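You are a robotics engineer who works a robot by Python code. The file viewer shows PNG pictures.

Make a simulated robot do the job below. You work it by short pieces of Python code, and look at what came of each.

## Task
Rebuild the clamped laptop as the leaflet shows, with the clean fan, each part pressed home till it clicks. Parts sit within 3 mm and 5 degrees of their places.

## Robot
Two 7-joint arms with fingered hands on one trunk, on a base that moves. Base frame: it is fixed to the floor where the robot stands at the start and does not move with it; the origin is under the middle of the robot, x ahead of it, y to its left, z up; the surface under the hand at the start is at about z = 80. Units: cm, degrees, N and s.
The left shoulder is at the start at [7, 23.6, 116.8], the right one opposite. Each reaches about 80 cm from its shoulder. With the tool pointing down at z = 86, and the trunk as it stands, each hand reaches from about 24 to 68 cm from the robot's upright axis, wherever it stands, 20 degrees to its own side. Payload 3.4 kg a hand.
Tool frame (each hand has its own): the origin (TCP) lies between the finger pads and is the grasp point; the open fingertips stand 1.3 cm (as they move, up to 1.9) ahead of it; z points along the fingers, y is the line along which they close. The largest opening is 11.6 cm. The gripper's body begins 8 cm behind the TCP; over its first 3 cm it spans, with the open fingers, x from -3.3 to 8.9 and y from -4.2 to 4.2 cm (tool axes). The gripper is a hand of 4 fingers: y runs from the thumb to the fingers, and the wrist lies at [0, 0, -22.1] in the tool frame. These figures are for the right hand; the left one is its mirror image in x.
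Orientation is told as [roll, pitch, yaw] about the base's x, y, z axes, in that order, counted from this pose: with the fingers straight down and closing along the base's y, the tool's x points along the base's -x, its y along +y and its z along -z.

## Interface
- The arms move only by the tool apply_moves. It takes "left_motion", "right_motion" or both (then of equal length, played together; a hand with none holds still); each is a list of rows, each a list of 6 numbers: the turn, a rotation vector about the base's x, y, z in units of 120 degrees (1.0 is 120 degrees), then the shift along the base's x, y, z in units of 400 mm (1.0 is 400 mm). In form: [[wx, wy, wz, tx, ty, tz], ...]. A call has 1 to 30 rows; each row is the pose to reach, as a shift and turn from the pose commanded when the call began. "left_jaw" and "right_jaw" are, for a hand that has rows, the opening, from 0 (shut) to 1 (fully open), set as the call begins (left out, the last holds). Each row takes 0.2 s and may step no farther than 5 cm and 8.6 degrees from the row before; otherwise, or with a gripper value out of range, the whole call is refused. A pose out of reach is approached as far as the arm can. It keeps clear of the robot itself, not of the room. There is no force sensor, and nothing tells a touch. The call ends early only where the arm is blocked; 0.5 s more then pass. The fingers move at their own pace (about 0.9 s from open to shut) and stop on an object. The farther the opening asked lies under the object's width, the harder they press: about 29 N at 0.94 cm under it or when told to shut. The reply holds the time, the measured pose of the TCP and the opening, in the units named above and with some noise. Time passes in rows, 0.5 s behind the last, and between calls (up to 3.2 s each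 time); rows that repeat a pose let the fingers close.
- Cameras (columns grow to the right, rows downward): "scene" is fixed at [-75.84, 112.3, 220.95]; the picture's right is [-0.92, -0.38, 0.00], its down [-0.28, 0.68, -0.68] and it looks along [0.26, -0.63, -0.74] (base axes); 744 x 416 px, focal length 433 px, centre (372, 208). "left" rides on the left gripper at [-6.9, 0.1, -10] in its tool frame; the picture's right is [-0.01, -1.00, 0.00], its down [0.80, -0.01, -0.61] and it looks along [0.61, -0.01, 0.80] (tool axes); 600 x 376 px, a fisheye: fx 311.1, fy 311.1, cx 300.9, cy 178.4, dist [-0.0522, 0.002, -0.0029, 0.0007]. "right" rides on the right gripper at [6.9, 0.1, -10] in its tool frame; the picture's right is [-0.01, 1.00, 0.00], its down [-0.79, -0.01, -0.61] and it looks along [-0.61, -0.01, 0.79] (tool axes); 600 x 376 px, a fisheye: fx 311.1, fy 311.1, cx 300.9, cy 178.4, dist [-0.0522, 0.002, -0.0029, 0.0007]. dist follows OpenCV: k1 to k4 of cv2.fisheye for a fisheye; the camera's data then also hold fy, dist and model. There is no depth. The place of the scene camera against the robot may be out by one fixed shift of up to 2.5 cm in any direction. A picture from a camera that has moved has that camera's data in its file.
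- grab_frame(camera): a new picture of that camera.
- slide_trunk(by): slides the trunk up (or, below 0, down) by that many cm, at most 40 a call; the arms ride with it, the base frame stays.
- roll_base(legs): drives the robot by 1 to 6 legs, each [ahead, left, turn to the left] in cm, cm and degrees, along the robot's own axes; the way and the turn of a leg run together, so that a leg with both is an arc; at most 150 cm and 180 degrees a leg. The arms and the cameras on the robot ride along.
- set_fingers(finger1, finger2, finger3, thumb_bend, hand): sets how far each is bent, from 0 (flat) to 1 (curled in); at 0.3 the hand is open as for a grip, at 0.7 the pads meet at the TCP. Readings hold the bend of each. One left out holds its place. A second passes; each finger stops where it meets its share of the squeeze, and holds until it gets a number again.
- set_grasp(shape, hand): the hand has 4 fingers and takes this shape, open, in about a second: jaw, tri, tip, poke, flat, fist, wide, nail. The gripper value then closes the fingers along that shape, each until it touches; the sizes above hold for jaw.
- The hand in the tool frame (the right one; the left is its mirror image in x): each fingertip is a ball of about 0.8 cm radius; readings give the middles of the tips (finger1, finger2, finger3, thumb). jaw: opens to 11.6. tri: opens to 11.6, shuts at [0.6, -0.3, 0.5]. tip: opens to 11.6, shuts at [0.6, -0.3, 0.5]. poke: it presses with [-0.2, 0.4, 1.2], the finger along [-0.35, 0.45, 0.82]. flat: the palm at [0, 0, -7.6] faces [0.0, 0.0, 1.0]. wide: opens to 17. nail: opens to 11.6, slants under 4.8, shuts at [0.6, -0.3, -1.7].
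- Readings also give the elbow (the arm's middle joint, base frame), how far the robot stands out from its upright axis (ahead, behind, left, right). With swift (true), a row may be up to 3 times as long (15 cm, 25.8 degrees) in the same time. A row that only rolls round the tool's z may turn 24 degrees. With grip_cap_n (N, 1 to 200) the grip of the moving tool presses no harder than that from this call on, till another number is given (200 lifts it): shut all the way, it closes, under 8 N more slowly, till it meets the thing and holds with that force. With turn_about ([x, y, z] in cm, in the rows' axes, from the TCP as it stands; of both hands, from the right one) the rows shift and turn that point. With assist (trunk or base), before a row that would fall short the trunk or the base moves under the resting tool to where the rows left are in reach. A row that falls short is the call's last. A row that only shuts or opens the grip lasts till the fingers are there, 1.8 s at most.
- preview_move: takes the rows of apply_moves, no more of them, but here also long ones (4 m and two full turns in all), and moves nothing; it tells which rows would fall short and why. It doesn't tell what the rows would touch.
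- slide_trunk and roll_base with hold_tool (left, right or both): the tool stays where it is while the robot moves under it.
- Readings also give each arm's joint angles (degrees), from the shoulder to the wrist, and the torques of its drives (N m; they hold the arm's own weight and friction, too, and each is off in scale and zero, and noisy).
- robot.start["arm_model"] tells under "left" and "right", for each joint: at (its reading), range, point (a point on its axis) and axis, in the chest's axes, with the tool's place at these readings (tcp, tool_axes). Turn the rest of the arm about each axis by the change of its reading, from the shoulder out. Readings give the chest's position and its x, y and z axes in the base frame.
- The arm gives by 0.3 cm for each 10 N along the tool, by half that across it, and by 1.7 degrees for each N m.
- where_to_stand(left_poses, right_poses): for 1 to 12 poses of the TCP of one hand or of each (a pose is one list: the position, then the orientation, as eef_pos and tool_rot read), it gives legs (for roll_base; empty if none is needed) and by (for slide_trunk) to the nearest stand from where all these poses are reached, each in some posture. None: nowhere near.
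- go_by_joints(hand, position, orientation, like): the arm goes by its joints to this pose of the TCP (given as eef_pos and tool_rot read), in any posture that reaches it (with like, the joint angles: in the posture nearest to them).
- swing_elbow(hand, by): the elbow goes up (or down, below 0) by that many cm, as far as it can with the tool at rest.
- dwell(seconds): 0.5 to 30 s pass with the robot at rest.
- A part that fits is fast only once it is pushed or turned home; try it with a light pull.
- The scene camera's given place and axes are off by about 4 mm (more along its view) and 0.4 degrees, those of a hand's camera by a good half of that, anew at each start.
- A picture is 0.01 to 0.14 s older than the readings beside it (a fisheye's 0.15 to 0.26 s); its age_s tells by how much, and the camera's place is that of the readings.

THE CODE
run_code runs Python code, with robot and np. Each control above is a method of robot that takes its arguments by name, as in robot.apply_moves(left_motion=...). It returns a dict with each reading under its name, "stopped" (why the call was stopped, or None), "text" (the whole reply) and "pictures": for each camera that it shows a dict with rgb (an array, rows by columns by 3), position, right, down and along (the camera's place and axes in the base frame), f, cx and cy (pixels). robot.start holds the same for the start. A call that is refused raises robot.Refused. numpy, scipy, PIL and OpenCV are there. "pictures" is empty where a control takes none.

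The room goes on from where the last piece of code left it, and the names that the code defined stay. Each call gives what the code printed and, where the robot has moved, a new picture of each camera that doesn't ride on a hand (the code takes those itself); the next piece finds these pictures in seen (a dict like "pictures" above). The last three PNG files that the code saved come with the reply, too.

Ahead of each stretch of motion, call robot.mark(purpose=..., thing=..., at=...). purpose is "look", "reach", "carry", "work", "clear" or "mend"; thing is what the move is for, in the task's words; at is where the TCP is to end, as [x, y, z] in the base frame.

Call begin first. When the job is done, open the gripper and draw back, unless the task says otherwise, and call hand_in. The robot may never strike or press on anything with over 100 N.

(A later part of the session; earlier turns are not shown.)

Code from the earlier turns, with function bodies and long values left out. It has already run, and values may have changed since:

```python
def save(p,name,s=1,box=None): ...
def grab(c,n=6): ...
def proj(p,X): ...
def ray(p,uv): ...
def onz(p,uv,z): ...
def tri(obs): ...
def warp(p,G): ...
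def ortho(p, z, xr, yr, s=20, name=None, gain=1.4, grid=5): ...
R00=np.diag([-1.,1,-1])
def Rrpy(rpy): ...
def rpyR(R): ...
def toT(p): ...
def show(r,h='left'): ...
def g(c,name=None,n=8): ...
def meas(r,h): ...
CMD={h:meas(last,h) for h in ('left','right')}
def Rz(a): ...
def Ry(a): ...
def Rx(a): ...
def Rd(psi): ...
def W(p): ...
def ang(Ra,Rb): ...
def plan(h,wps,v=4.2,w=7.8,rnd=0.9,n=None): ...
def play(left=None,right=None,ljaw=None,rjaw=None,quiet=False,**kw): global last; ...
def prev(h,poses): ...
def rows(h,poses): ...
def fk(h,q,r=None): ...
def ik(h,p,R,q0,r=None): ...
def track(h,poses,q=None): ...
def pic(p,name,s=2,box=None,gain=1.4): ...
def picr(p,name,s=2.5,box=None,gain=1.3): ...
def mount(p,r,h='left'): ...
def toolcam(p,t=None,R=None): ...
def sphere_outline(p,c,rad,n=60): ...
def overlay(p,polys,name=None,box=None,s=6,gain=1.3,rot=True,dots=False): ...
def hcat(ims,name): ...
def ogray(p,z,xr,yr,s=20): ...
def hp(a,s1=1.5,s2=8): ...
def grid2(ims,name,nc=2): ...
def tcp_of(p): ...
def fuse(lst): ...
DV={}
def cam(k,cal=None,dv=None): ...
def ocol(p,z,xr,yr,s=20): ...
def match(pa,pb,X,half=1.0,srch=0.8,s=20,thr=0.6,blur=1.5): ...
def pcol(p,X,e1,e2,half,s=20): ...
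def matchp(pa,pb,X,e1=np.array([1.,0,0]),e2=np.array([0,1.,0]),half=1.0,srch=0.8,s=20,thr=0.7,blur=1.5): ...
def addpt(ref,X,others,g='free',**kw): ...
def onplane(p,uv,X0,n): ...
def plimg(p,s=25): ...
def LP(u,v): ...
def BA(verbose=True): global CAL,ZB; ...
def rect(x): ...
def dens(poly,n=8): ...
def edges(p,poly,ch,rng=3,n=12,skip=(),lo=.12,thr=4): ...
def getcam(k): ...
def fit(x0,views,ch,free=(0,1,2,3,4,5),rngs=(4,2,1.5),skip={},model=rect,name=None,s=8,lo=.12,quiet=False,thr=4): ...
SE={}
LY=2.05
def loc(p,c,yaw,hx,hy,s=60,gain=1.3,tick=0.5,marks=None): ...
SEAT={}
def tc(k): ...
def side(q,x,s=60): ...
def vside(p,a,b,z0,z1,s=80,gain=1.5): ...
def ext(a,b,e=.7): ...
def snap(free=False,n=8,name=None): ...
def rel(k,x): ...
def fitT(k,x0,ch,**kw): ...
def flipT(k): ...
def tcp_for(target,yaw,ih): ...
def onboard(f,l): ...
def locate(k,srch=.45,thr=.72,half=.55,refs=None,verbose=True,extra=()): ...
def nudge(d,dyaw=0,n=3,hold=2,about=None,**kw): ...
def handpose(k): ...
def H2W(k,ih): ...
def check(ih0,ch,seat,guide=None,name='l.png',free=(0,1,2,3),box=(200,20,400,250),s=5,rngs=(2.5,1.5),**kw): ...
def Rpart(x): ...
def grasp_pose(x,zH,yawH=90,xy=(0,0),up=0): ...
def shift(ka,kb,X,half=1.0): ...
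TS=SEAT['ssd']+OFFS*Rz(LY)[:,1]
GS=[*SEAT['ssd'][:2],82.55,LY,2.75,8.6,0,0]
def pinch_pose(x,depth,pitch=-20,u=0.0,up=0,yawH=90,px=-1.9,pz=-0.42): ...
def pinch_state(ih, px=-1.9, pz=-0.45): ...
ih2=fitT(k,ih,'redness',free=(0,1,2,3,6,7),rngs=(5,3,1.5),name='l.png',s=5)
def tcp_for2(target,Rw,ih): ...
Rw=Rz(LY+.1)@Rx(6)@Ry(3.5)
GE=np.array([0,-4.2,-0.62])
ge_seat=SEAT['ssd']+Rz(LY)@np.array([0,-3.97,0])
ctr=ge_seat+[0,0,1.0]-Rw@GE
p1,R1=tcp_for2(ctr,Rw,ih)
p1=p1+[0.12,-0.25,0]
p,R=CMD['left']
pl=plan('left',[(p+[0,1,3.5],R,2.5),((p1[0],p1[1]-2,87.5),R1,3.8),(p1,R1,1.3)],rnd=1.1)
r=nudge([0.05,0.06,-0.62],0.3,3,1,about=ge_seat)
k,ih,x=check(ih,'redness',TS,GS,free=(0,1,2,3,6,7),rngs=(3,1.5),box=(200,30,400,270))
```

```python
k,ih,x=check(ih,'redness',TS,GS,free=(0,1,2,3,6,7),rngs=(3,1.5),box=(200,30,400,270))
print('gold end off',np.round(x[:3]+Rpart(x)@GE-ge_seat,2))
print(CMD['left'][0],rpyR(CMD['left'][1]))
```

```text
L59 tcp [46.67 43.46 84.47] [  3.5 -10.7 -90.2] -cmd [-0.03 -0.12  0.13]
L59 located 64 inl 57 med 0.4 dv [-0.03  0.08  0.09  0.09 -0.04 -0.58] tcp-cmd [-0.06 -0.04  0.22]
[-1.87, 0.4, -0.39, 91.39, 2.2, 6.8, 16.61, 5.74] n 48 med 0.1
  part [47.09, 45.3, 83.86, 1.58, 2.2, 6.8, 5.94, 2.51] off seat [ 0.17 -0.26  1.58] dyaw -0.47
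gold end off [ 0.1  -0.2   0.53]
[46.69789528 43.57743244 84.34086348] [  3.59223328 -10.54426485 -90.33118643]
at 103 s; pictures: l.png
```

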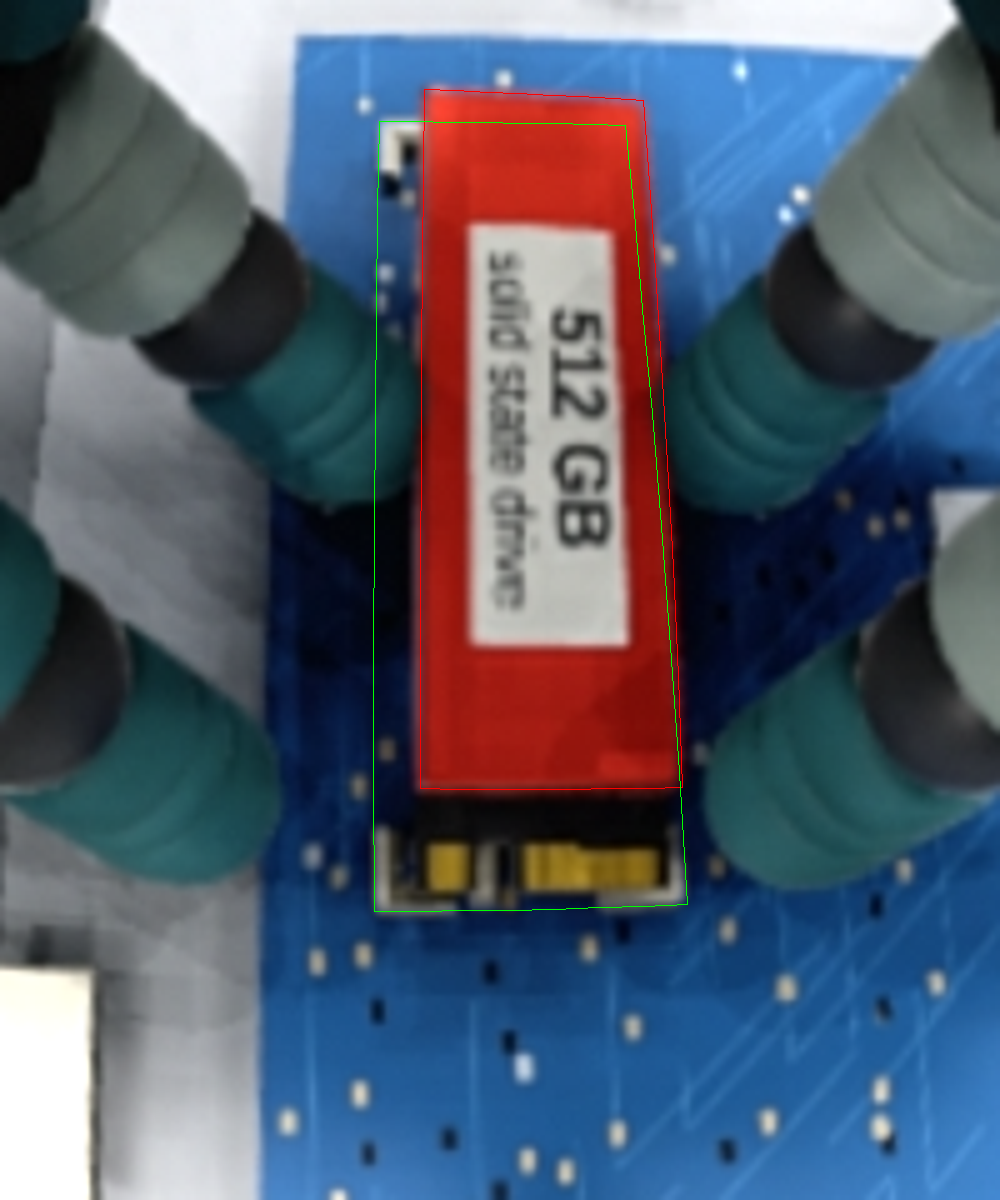

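```python
r=nudge([-0.07,0.17,-0.17],0.4,2,3,about=ge_seat)
k,ih,x=check(ih,'redness',TS,GS,free=(0,1,2,3,6,7),rngs=(3,1.5),box=(200,30,400,270))
print('gold end off',np.round(x[:3]+Rpart(x)@GE-ge_seat,2))
loc(k,(*SEAT['ssd'][:2],82.6),LY,2,4.8,150,gain=2.2).save('r.png')
```

```text
t 103.6 stopped None | posT [46.55 43.9  84.24] rpyT [  3.5 -10.6 -90.1] w 3.28
  q [52.9, 97.0, -75.0, 101.1, 101.6, -63.7, -0.2] tq [7.01, 4.98, 4.1, 0.5, 0.16, 0.0, 0.01] tips [[-1.87, 2.39, 0.48], [1.96, 2.13, 0.7], [1.95, -1.31, 0.64], [-1.95, -2.41, 0.49]]
  err [-0.06  0.16  0.07] [-0.1  0.1 -0.2]
L60 tcp [46.41 43.85 84.27] [  3.5 -10.6 -90.1] -cmd [-0.2  0.1  0.1]
L60 located 65 inl 57 med 0.39 dv [ 0.02 -0.1   0.01  0.21  0.07 -0.13] tcp-cmd [-0.18  0.    0.12]
[-1.86, 0.4, -0.38, 91.41, 2.2, 6.8, 16.55, 6.11] n 48 med 0.09
  part [46.86, 45.51, 83.6, 2.09, 2.2, 6.8, 6.04, 2.98] off seat [-0.06 -0.05  1.32] dyaw 0.04
gold end off [-0.1   0.01  0.26]
at 104 s; pictures: scene, l.png, r.png
```

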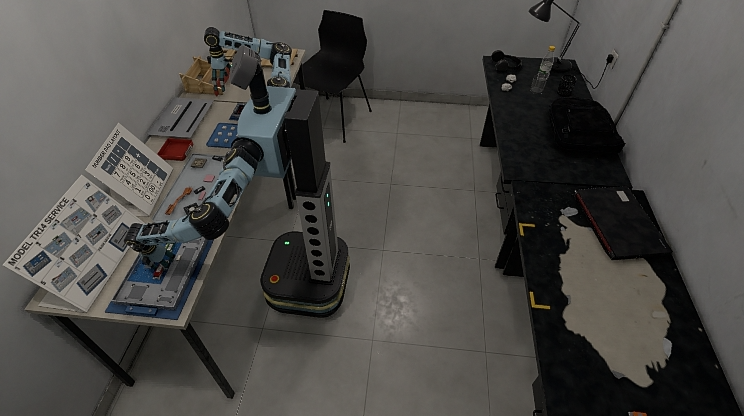

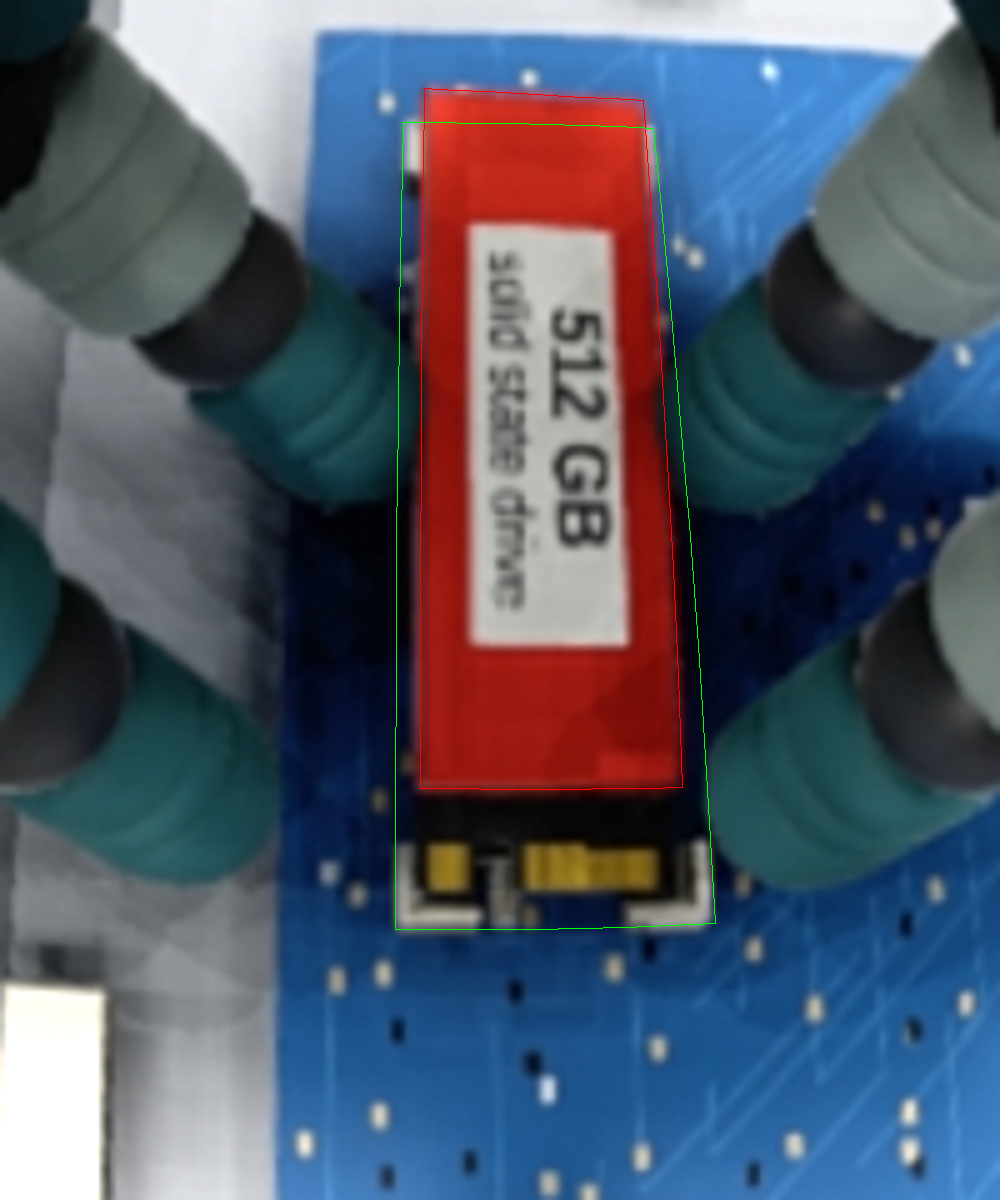

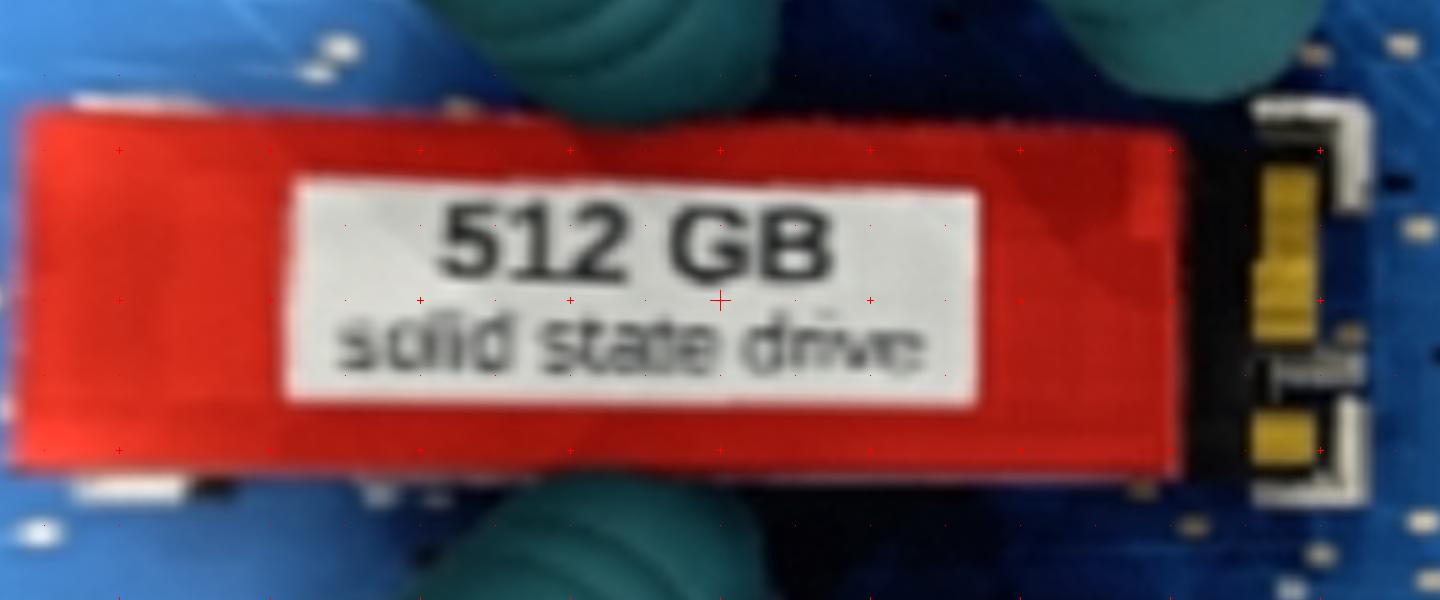

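```python
r=nudge([0.02,0,-0.33],0,2,2)
k,ih,x=check(ih,'redness',TS,GS,free=(0,1,2,3,6,7),rngs=(3,1.5),box=(200,30,400,270))
print('gold end off',np.round(x[:3]+Rpart(x)@GE-ge_seat,2),'far end off',np.round(x[:3]+Rpart(x)@np.array([0,3.8,-.62])-SEAT['ssd']-Rz(LY)@[0,4,0],2))
loc(k,(*SEAT['ssd'][:2],82.5),LY,2,4.8,150,gain=2.2).save('r.png')
```

```text
t 104.5 stopped None | posT [46.57 43.73 83.85] rpyT [  3.5 -10.6 -90.1] w 3.28
  q [52.7, 96.8, -75.2, 100.8, 101.5, -63.3, -0.3] tq [6.73, 6.15, 3.87, 0.14, 0.24, 0.03, 0.0] tips [[-1.87, 2.39, 0.48], [1.96, 2.13, 0.7], [1.95, -1.31, 0.64], [-1.95, -2.41, 0.49]]
  err [-0.06 -0.01  0.01] [-0.1  0.1 -0.2]
L61 tcp [46.4  43.71 83.91] [  3.5 -10.6 -90.2] -cmd [-0.23 -0.04  0.07]
L61 located 66 inl 59 med 0.41 dv [ 0.03  0.03  0.05 -0.08  0.   -0.1 ] tcp-cmd [-0.21 -0.    0.12]
[-1.87, 0.41, -0.35, 91.32, 2.2, 6.8, 12.47, 6.38] n 47 med 0.09
  part [46.86, 45.52, 83.29, 1.77, 2.2, 6.8, 1.71, 3.18] off seat [-0.06 -0.04  1.01] dyaw -0.28
gold end off [-0.12 -0.05  0.27] far end off [-0.08 -0.03  0.51]
at 105 s; pictures: scene, l.png, r.png
```

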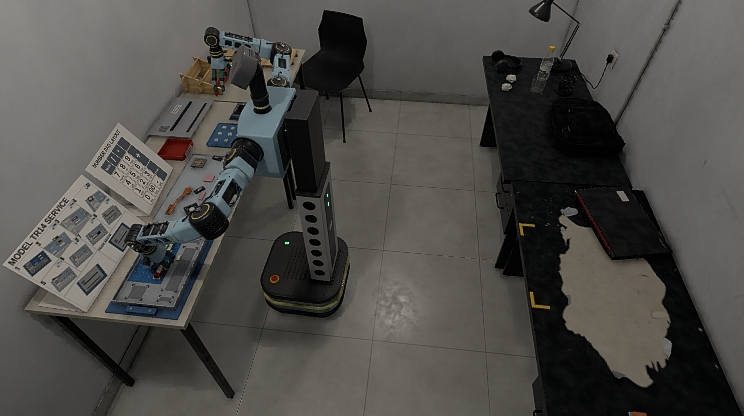

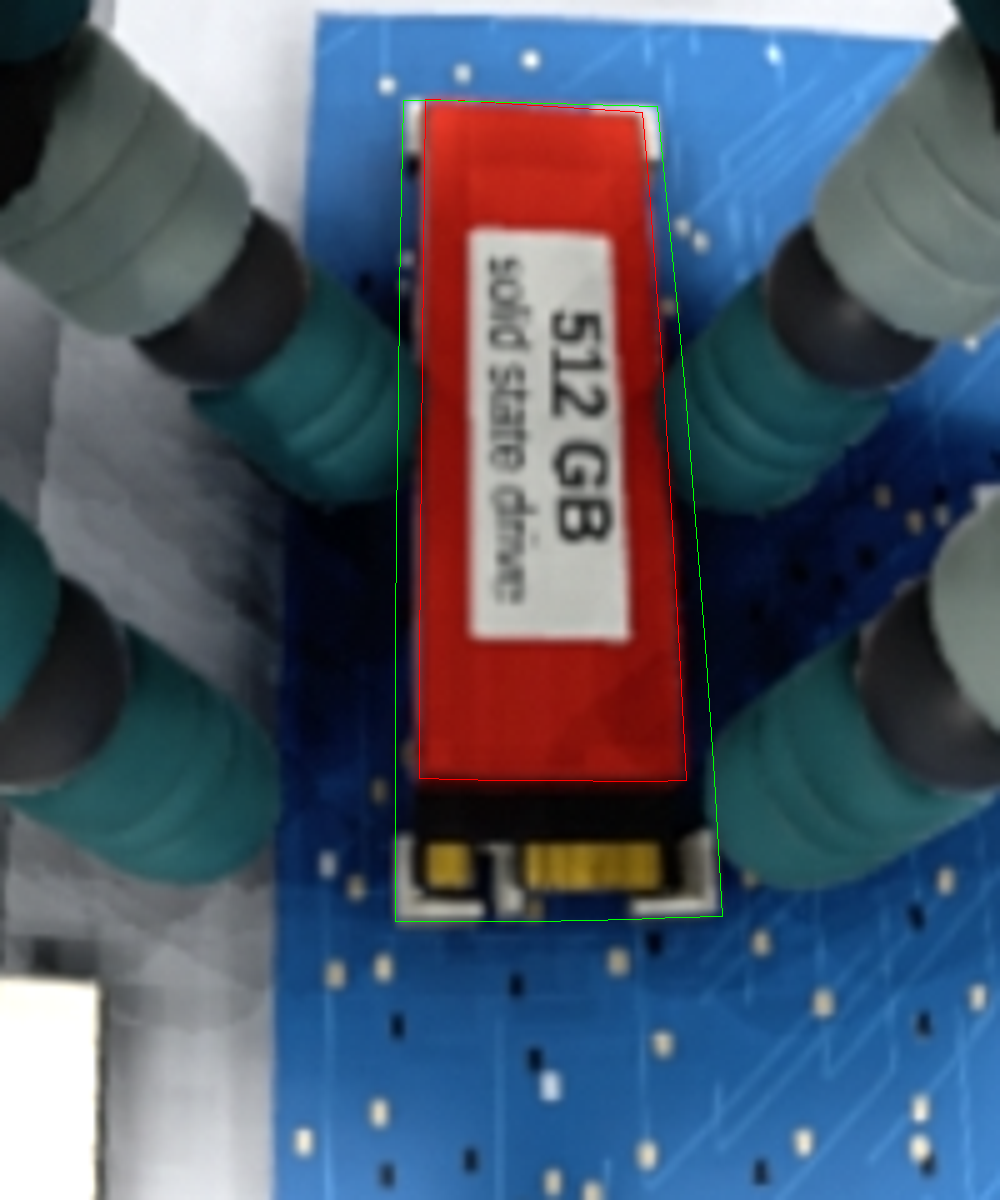

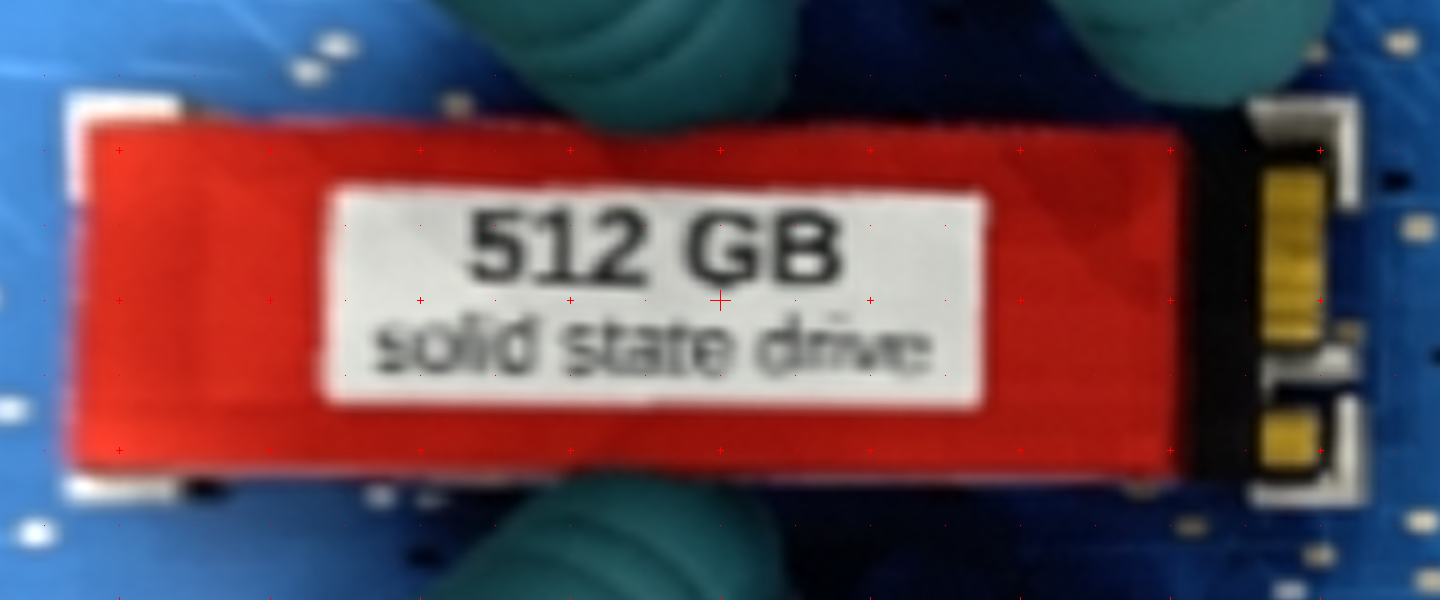

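```python
p,R=CMD['left']
r=play(left=[(p+d,R) for d in np.array([[.07,0,0],[.08,0,-.08],[.08,0,-.2],[.08,0,-.2],[.08,0,-.2]])])
k,ih,x=check(ih,'redness',TS,GS,free=(0,1,2,3,6,7),rngs=(3,1.5),box=(200,30,400,270))
print('gold end off',np.round(x[:3]+Rpart(x)@GE-ge_seat,2),'far end off',np.round(x[:3]+Rpart(x)@np.array([0,3.8,-.62])-SEAT['ssd']-Rz(LY)@[0,4,0],2))
loc(k,(*SEAT['ssd'][:2],82.5),LY,2,4.8,150,gain=2.2).save('r.png')
```

```text
t 105.8 stopped None | posT [46.6  43.56 83.87] rpyT [  3.5 -10.3 -90.1] w 3.28
  q [52.6, 96.4, -75.1, 100.6, 101.1, -63.5, 0.0] tq [5.68, 5.35, 3.19, 0.36, 0.21, 0.22, -0.09] tips [[-1.87, 2.39, 0.48], [1.9, 2.1, 0.69], [1.86, -1.4, 0.48], [-1.95, -2.41, 0.49]]
  err [-0.11 -0.18  0.23] [ 0.2  0.1 -0.2]
L62 tcp [46.49 43.59 83.91] [  3.5 -10.3 -90.1] -cmd [-0.22 -0.16  0.27]
L62 located 66 inl 58 med 0.41 dv [ 0.04  0.15 -0.03 -0.04 -0.01 -0.11] tcp-cmd [-0.19 -0.01  0.24]
[-1.86, 0.38, -0.28, 91.19, 2.2, 6.8, 12.21, 6.94] n 48 med 0.15
  part [46.93, 45.52, 83.3, 1.69, 2.2, 6.8, 1.74, 3.71] off seat [ 0.   -0.05  1.02] dyaw -0.36
gold end off [-0.06 -0.06  0.27] far end off [-0.01 -0.03  0.51]
at 106 s; pictures: scene, l.png, r.png
```

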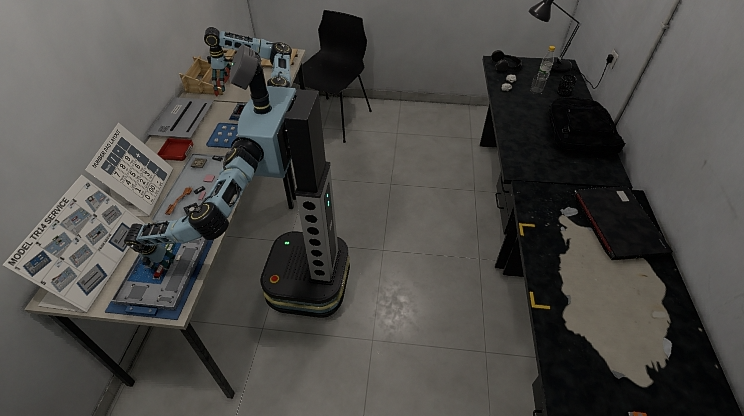

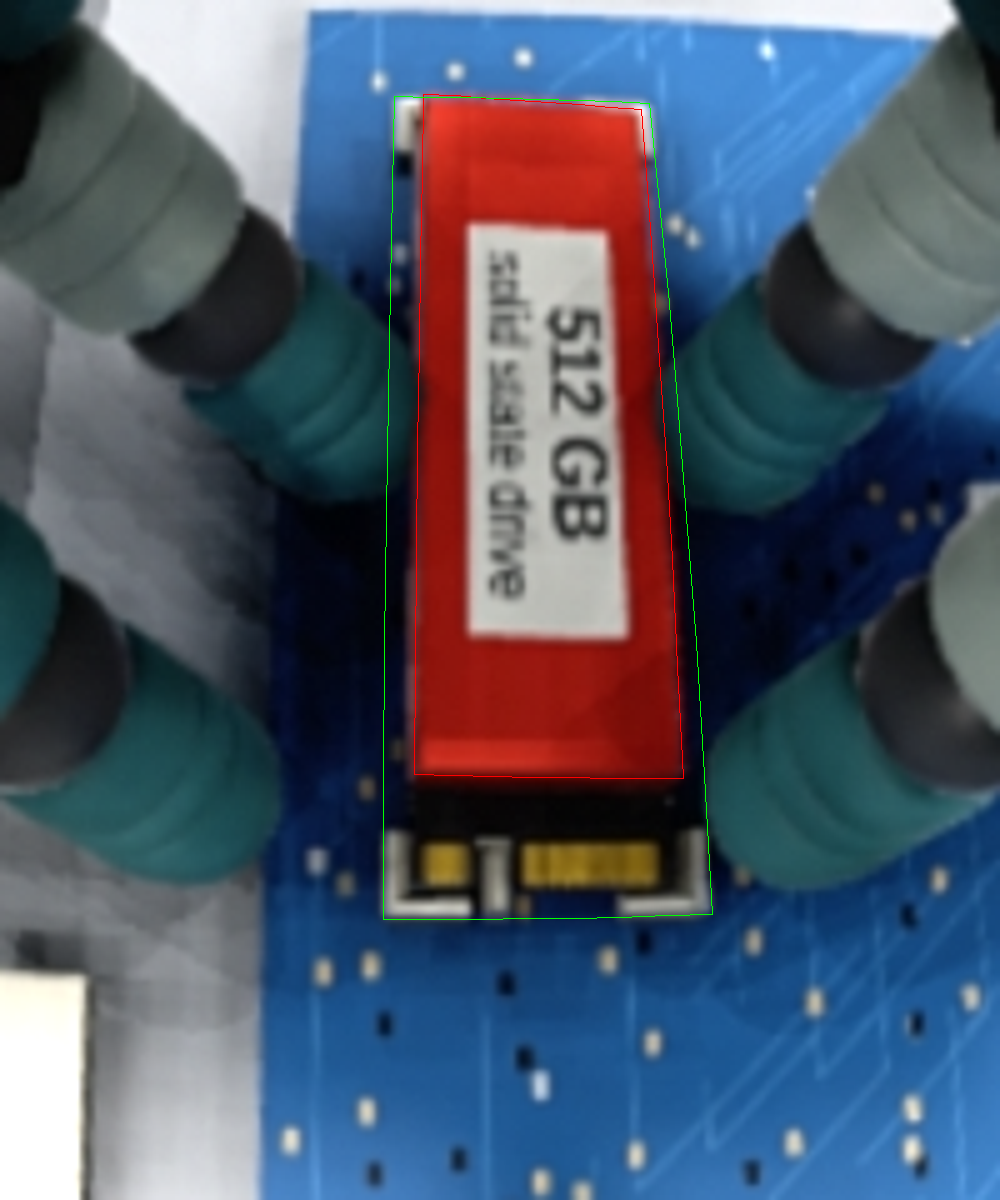

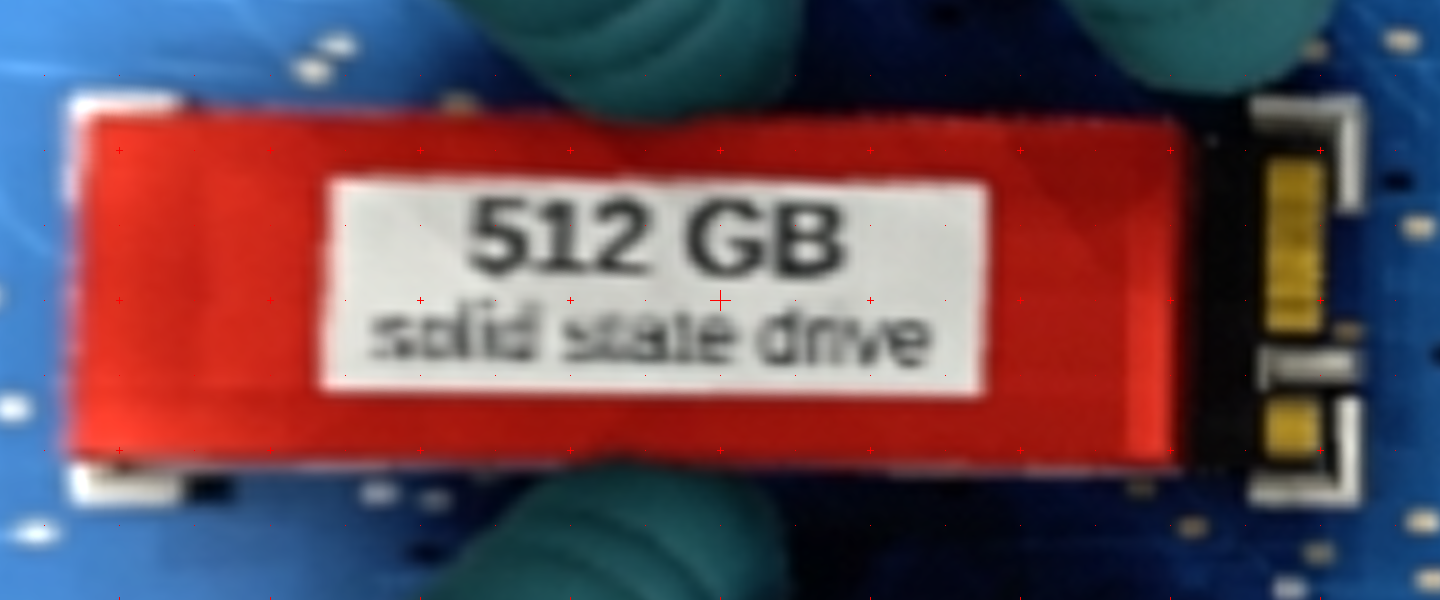

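```python
p,R=CMD['left']
r=play(left=[(p+[0,0,.15],R)],quiet=True)
r=robot.set_fingers(finger2=0.565,finger3=0.615,hand='left');last=r;show(r);print(r['left_bend'])
k=snap();DV[k]=DV['L62'].copy();locate(k)
x=fit([*TS[:2],82.92,LY,2.2,6.8,0,0],[k],'redness',free=(0,1,2,3,6,7),rngs=(6,3,1.5))
overlay(cam(k),[dens(rect(x)),dens(rect(GS))],'l.png',box=(200,30,400,270),s=5,gain=2);print(TS)
```

```text
t 107.7 stopped None | posT [46.7  43.72 83.83] rpyT [  3.5 -10.5 -90.1] w 3.28
  q [52.6, 96.3, -75.1, 100.4, 101.3, -63.4, -0.2] tq [6.92, 6.08, 3.58, 0.43, 0.17, -0.13, -0.03] tips [[-1.87, 2.39, 0.48], [1.84, 2.7, 0.67], [1.94, -1.68, 0.53], [-1.95, -2.41, 0.49]]
[0.59, 0.57, 0.64, 0.6]
L63 tcp [46.6  43.69 83.9 ] [  3.5 -10.5 -90.1] -cmd [-0.11 -0.05  0.11]
L63 located 75 inl 61 med 0.4 dv [ 0.02  0.05 -0.06 -0.2   0.   -0.14] tcp-cmd [-0.09 -0.01  0.05]
[46.96, 45.57, 83.09, 2.08, 2.2, 6.8, -0.02, -0.23] n 48 med 0.08
[46.92505365 45.56210671 82.28      ]
at 108 s; pictures: scene, l.png
```

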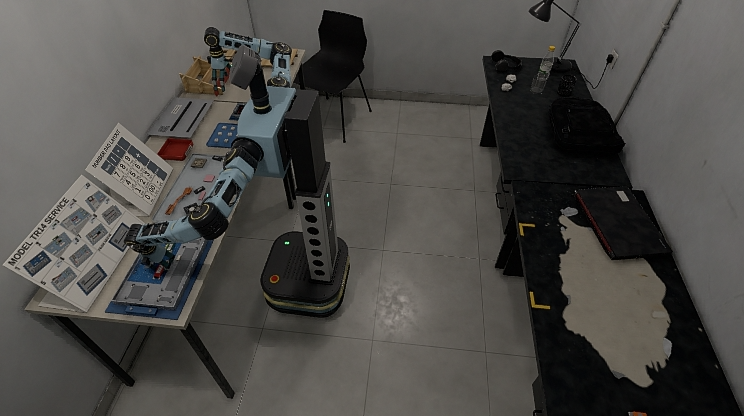

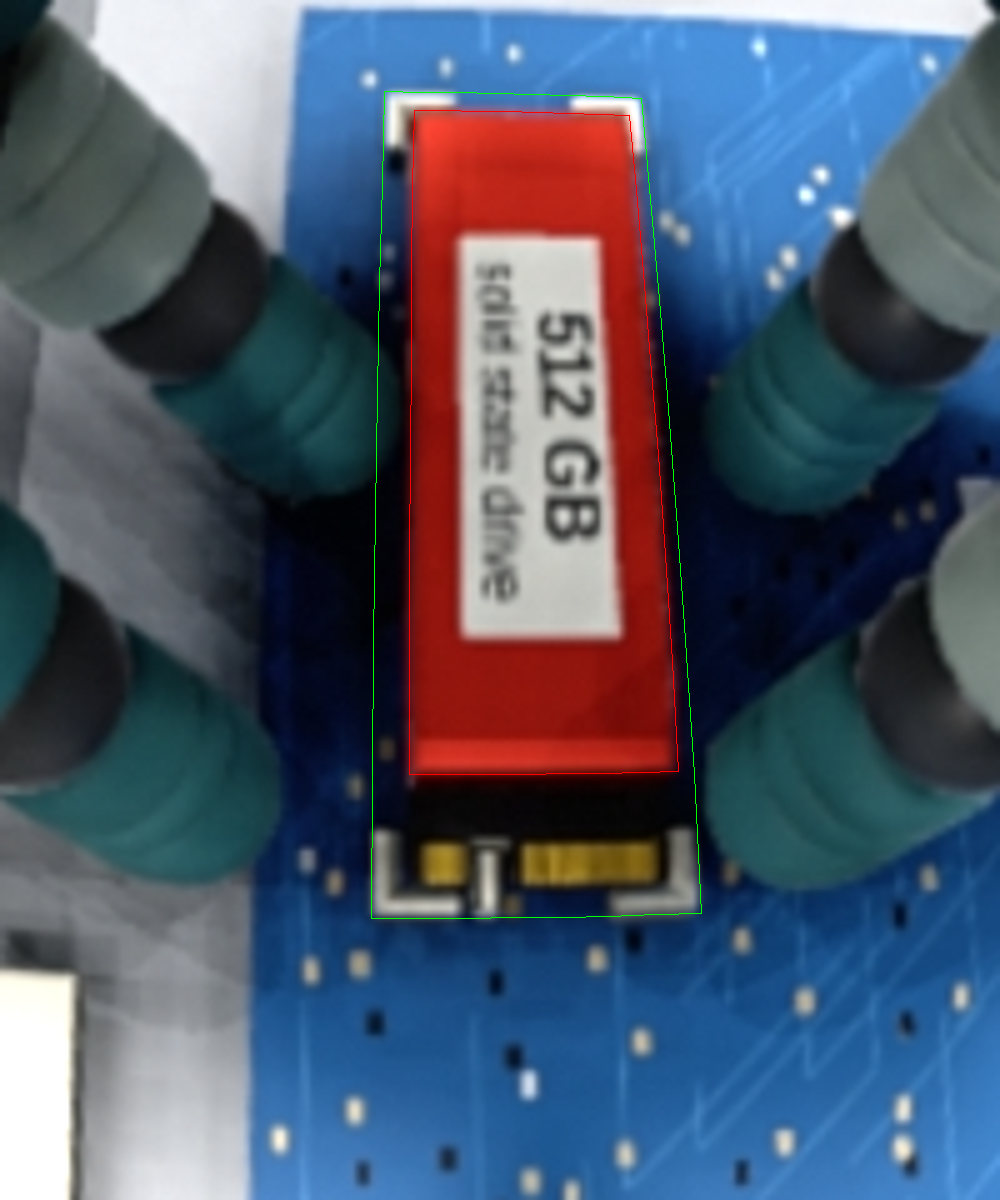

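```python
robot.mark(purpose='work',thing='SSD',at=W((*TS[:2],84)))
p,R=CMD['left'];Rs=Rd(LY-90);ps=np.array([47.05,45.35,85.0])
pl=plan('left',[(p+[0,0,1.3],R,1),(ps,Rs,1.2)],rnd=.5)
r=play(left=pl,quiet=True)
r=play(left=[(ps+[0,0,z],Rs) for z in (0,-.1,-.3,-.6,-.9,-1.2,-1.5,-1.8,-1.8)],ljaw=0,grip_cap_n=15)
k=snap();locate(k)
x=fit([*TS[:2],83.0,LY,2.2,6.8,0,0],[k],'redness',free=(0,1,2,3),rngs=(6,3,1.5))
overlay(cam(k),[dens(rect(x)),dens(rect(GS))],'l.png',box=(200,30,400,270),s=5,gain=2)
```

```text
t 112.0 stopped None | posT [46.96 45.32 84.29] rpyT [  0.7  -0.3 -87.8] w 0.0
  q [52.1, 93.6, -71.9, 101.7, 88.4, -69.5, 10.6] tq [-1.92, 2.29, -1.09, 2.47, 0.66, -0.26, -0.13] tips [[-1.93, 0.51, 0.57], [1.85, 0.7, 0.45], [1.87, -0.32, 0.3], [-1.86, -0.4, 0.47]]
  err [-0.09 -0.03  1.09] [-0.3 -0.7  0.2]
L64 tcp [46.88 45.36 84.29] [  0.8  -0.3 -87.8] -cmd [-0.17  0.01  1.09]
L64 located 27 inl 26 med 0.25 dv [ 0.09  0.09 -0.02 -0.07 -0.01 -0.24] tcp-cmd [-0.08  0.1   1.07]
[46.92, 45.55, 83.0, 1.92, 2.2, 6.8, 0.0, 0.0] n 21 med 0.11
at 112 s; pictures: scene, l.png
```

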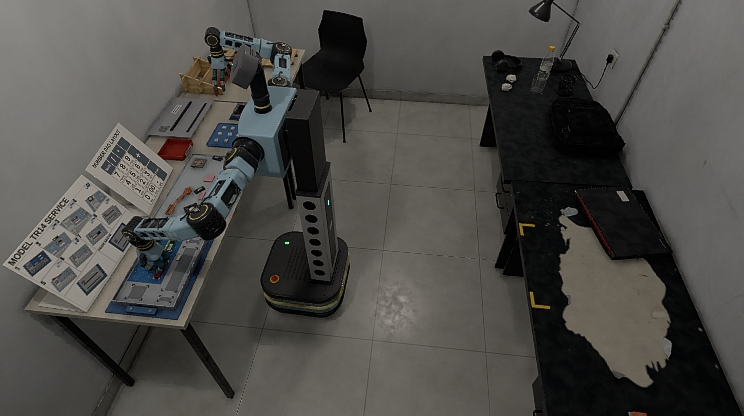

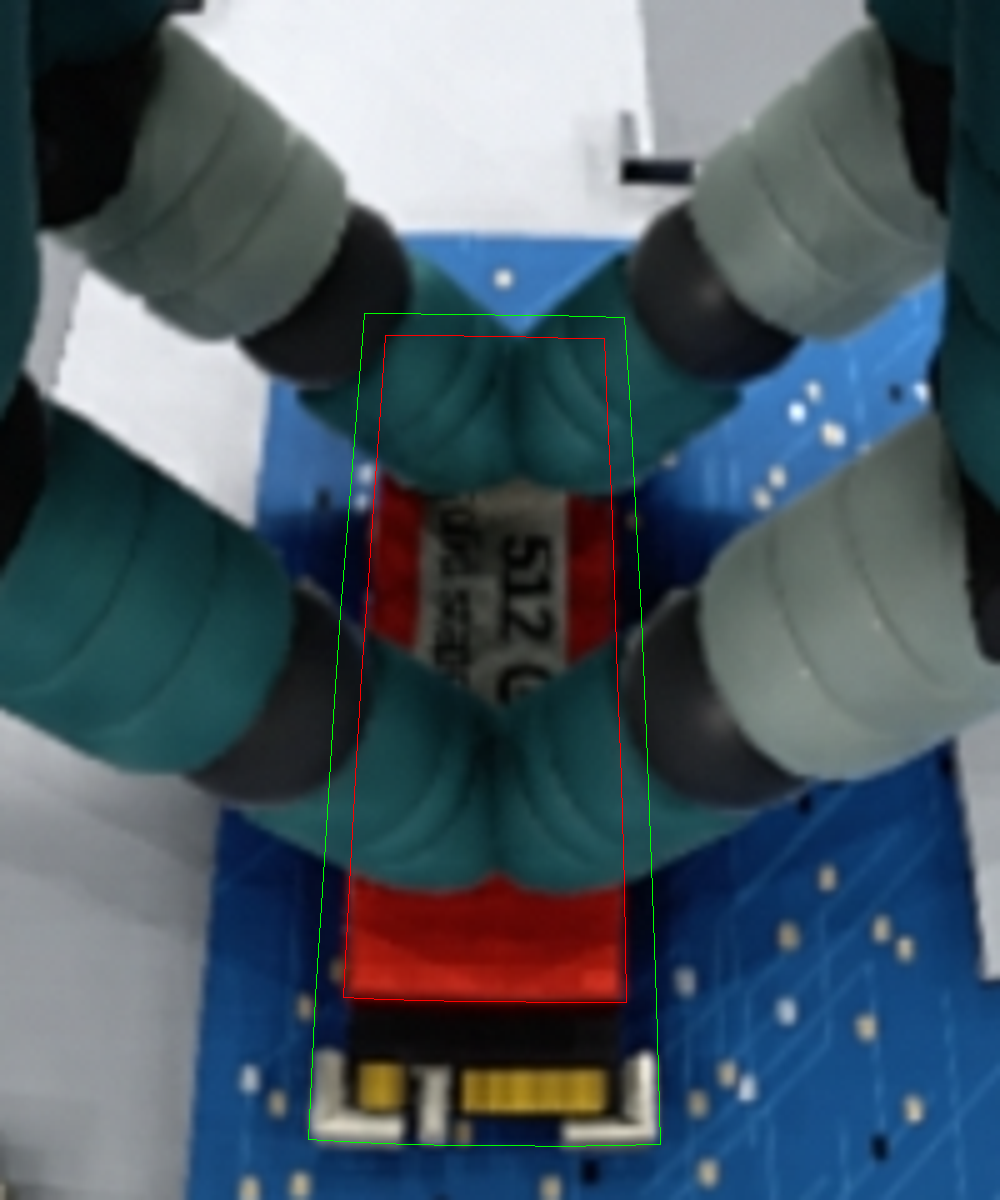

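```python
r=play(left=[(np.r_[ps[:2],z],Rs) for z in (83.9,84.6)],quiet=True)
r=play(left=[(np.r_[ps[:2],z],Rs) for z in (84.65,84.6,84.1,83.6,83.35)],ljaw=3.2/11.6)
p,R=CMD['left']
r=play(left=[(p+[0,0,z],R) for z in (0,0,0,0,.15,.35,.4,.4)],ljaw=0,grip_cap_n=15)
k=snap();locate(k)
x=fit([*TS[:2],83.0,LY,2.2,6.8,0,0],[k],'redness',free=(0,1,2,3),rngs=(6,3,1.5))
overlay(cam(k),[dens(rect(x)),dens(rect(GS))],'l.png',box=(200,30,400,270),s=5,gain=2)
```

```text
t 115.0 stopped None | posT [46.66 45.45 83.34] rpyT [  0.2  -0.2 -87.9] w 3.11
  q [51.3, 93.6, -72.2, 102.2, 87.8, -68.8, 11.2] tq [6.84, 5.82, 3.97, 0.7, 0.06, 0.03, 0.0] tips [[-1.92, 2.44, 0.56], [1.92, 2.34, 0.54], [1.83, -2.4, 0.56], [-2.0, -2.42, 0.48]]
  err [-0.39  0.1  -0.01] [-0.2 -0.2  0.1]
t 117.6 stopped None | posT [46.75 45.36 83.68] rpyT [  0.   -0.3 -88. ] w 1.55
  q [51.4, 93.4, -72.0, 101.9, 87.9, -69.3, 11.0] tq [10.58, 5.62, 5.74, 0.11, -0.25, 1.03, 0.0] tips [[-1.87, 1.95, 0.57], [1.88, 1.98, 0.44], [1.91, -1.47, 0.5], [-1.95, -1.39, 0.5]]
  err [-0.3   0.01 -0.07] [-0.3 -0.  -0. ]
L65 tcp [46.76 45.32 83.6 ] [ -0.   -0.2 -88. ] -cmd [-0.29 -0.03 -0.15]
L65 located 33 inl 26 med 0.52 dv [-0.06  0.09 -0.03 -0.24 -0.09 -0.07] tcp-cmd [-0.35  0.07 -0.18]
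[46.93, 45.56, 82.97, 1.78, 2.2, 6.8, 0.0, 0.0] n 40 med 0.11
at 118 s; pictures: scene, l.png
```

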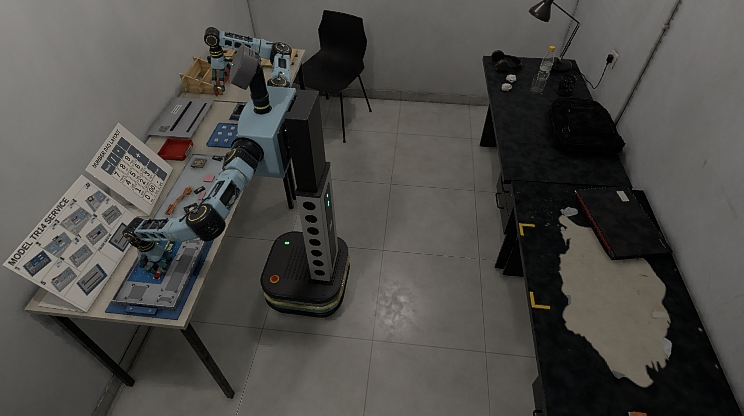

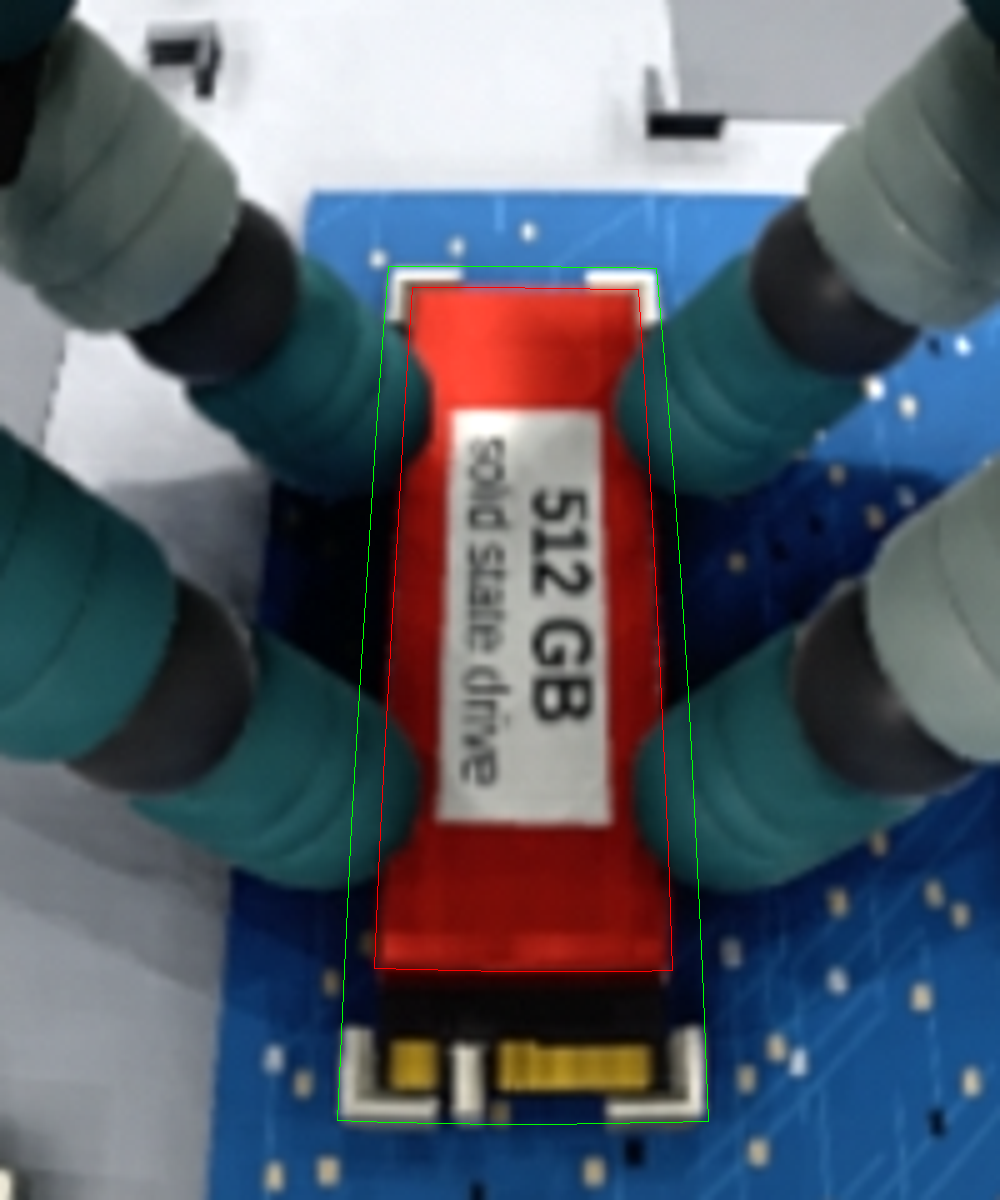

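```python
c=SE['fan'][:2]
grid2([loc(k_,(*c,z),LY,3.8,3.8,48,gain=1.2) for z in (82.2,82.45,82.7) for k_ in ('L2','L1','L4','L47')],'l.png',4)
xf=np.array([48.83,13.87,81.98,-138.11,5.8,5.8,0,0])
grid2([loc(k_,xf[:3],xf[3],4,4,60,gain=2.5) for k_ in ('L1','L4','L5','L49','L50','L56')],'r.png',3)
```

```text
at 118 s; pictures: l.png, r.png
```

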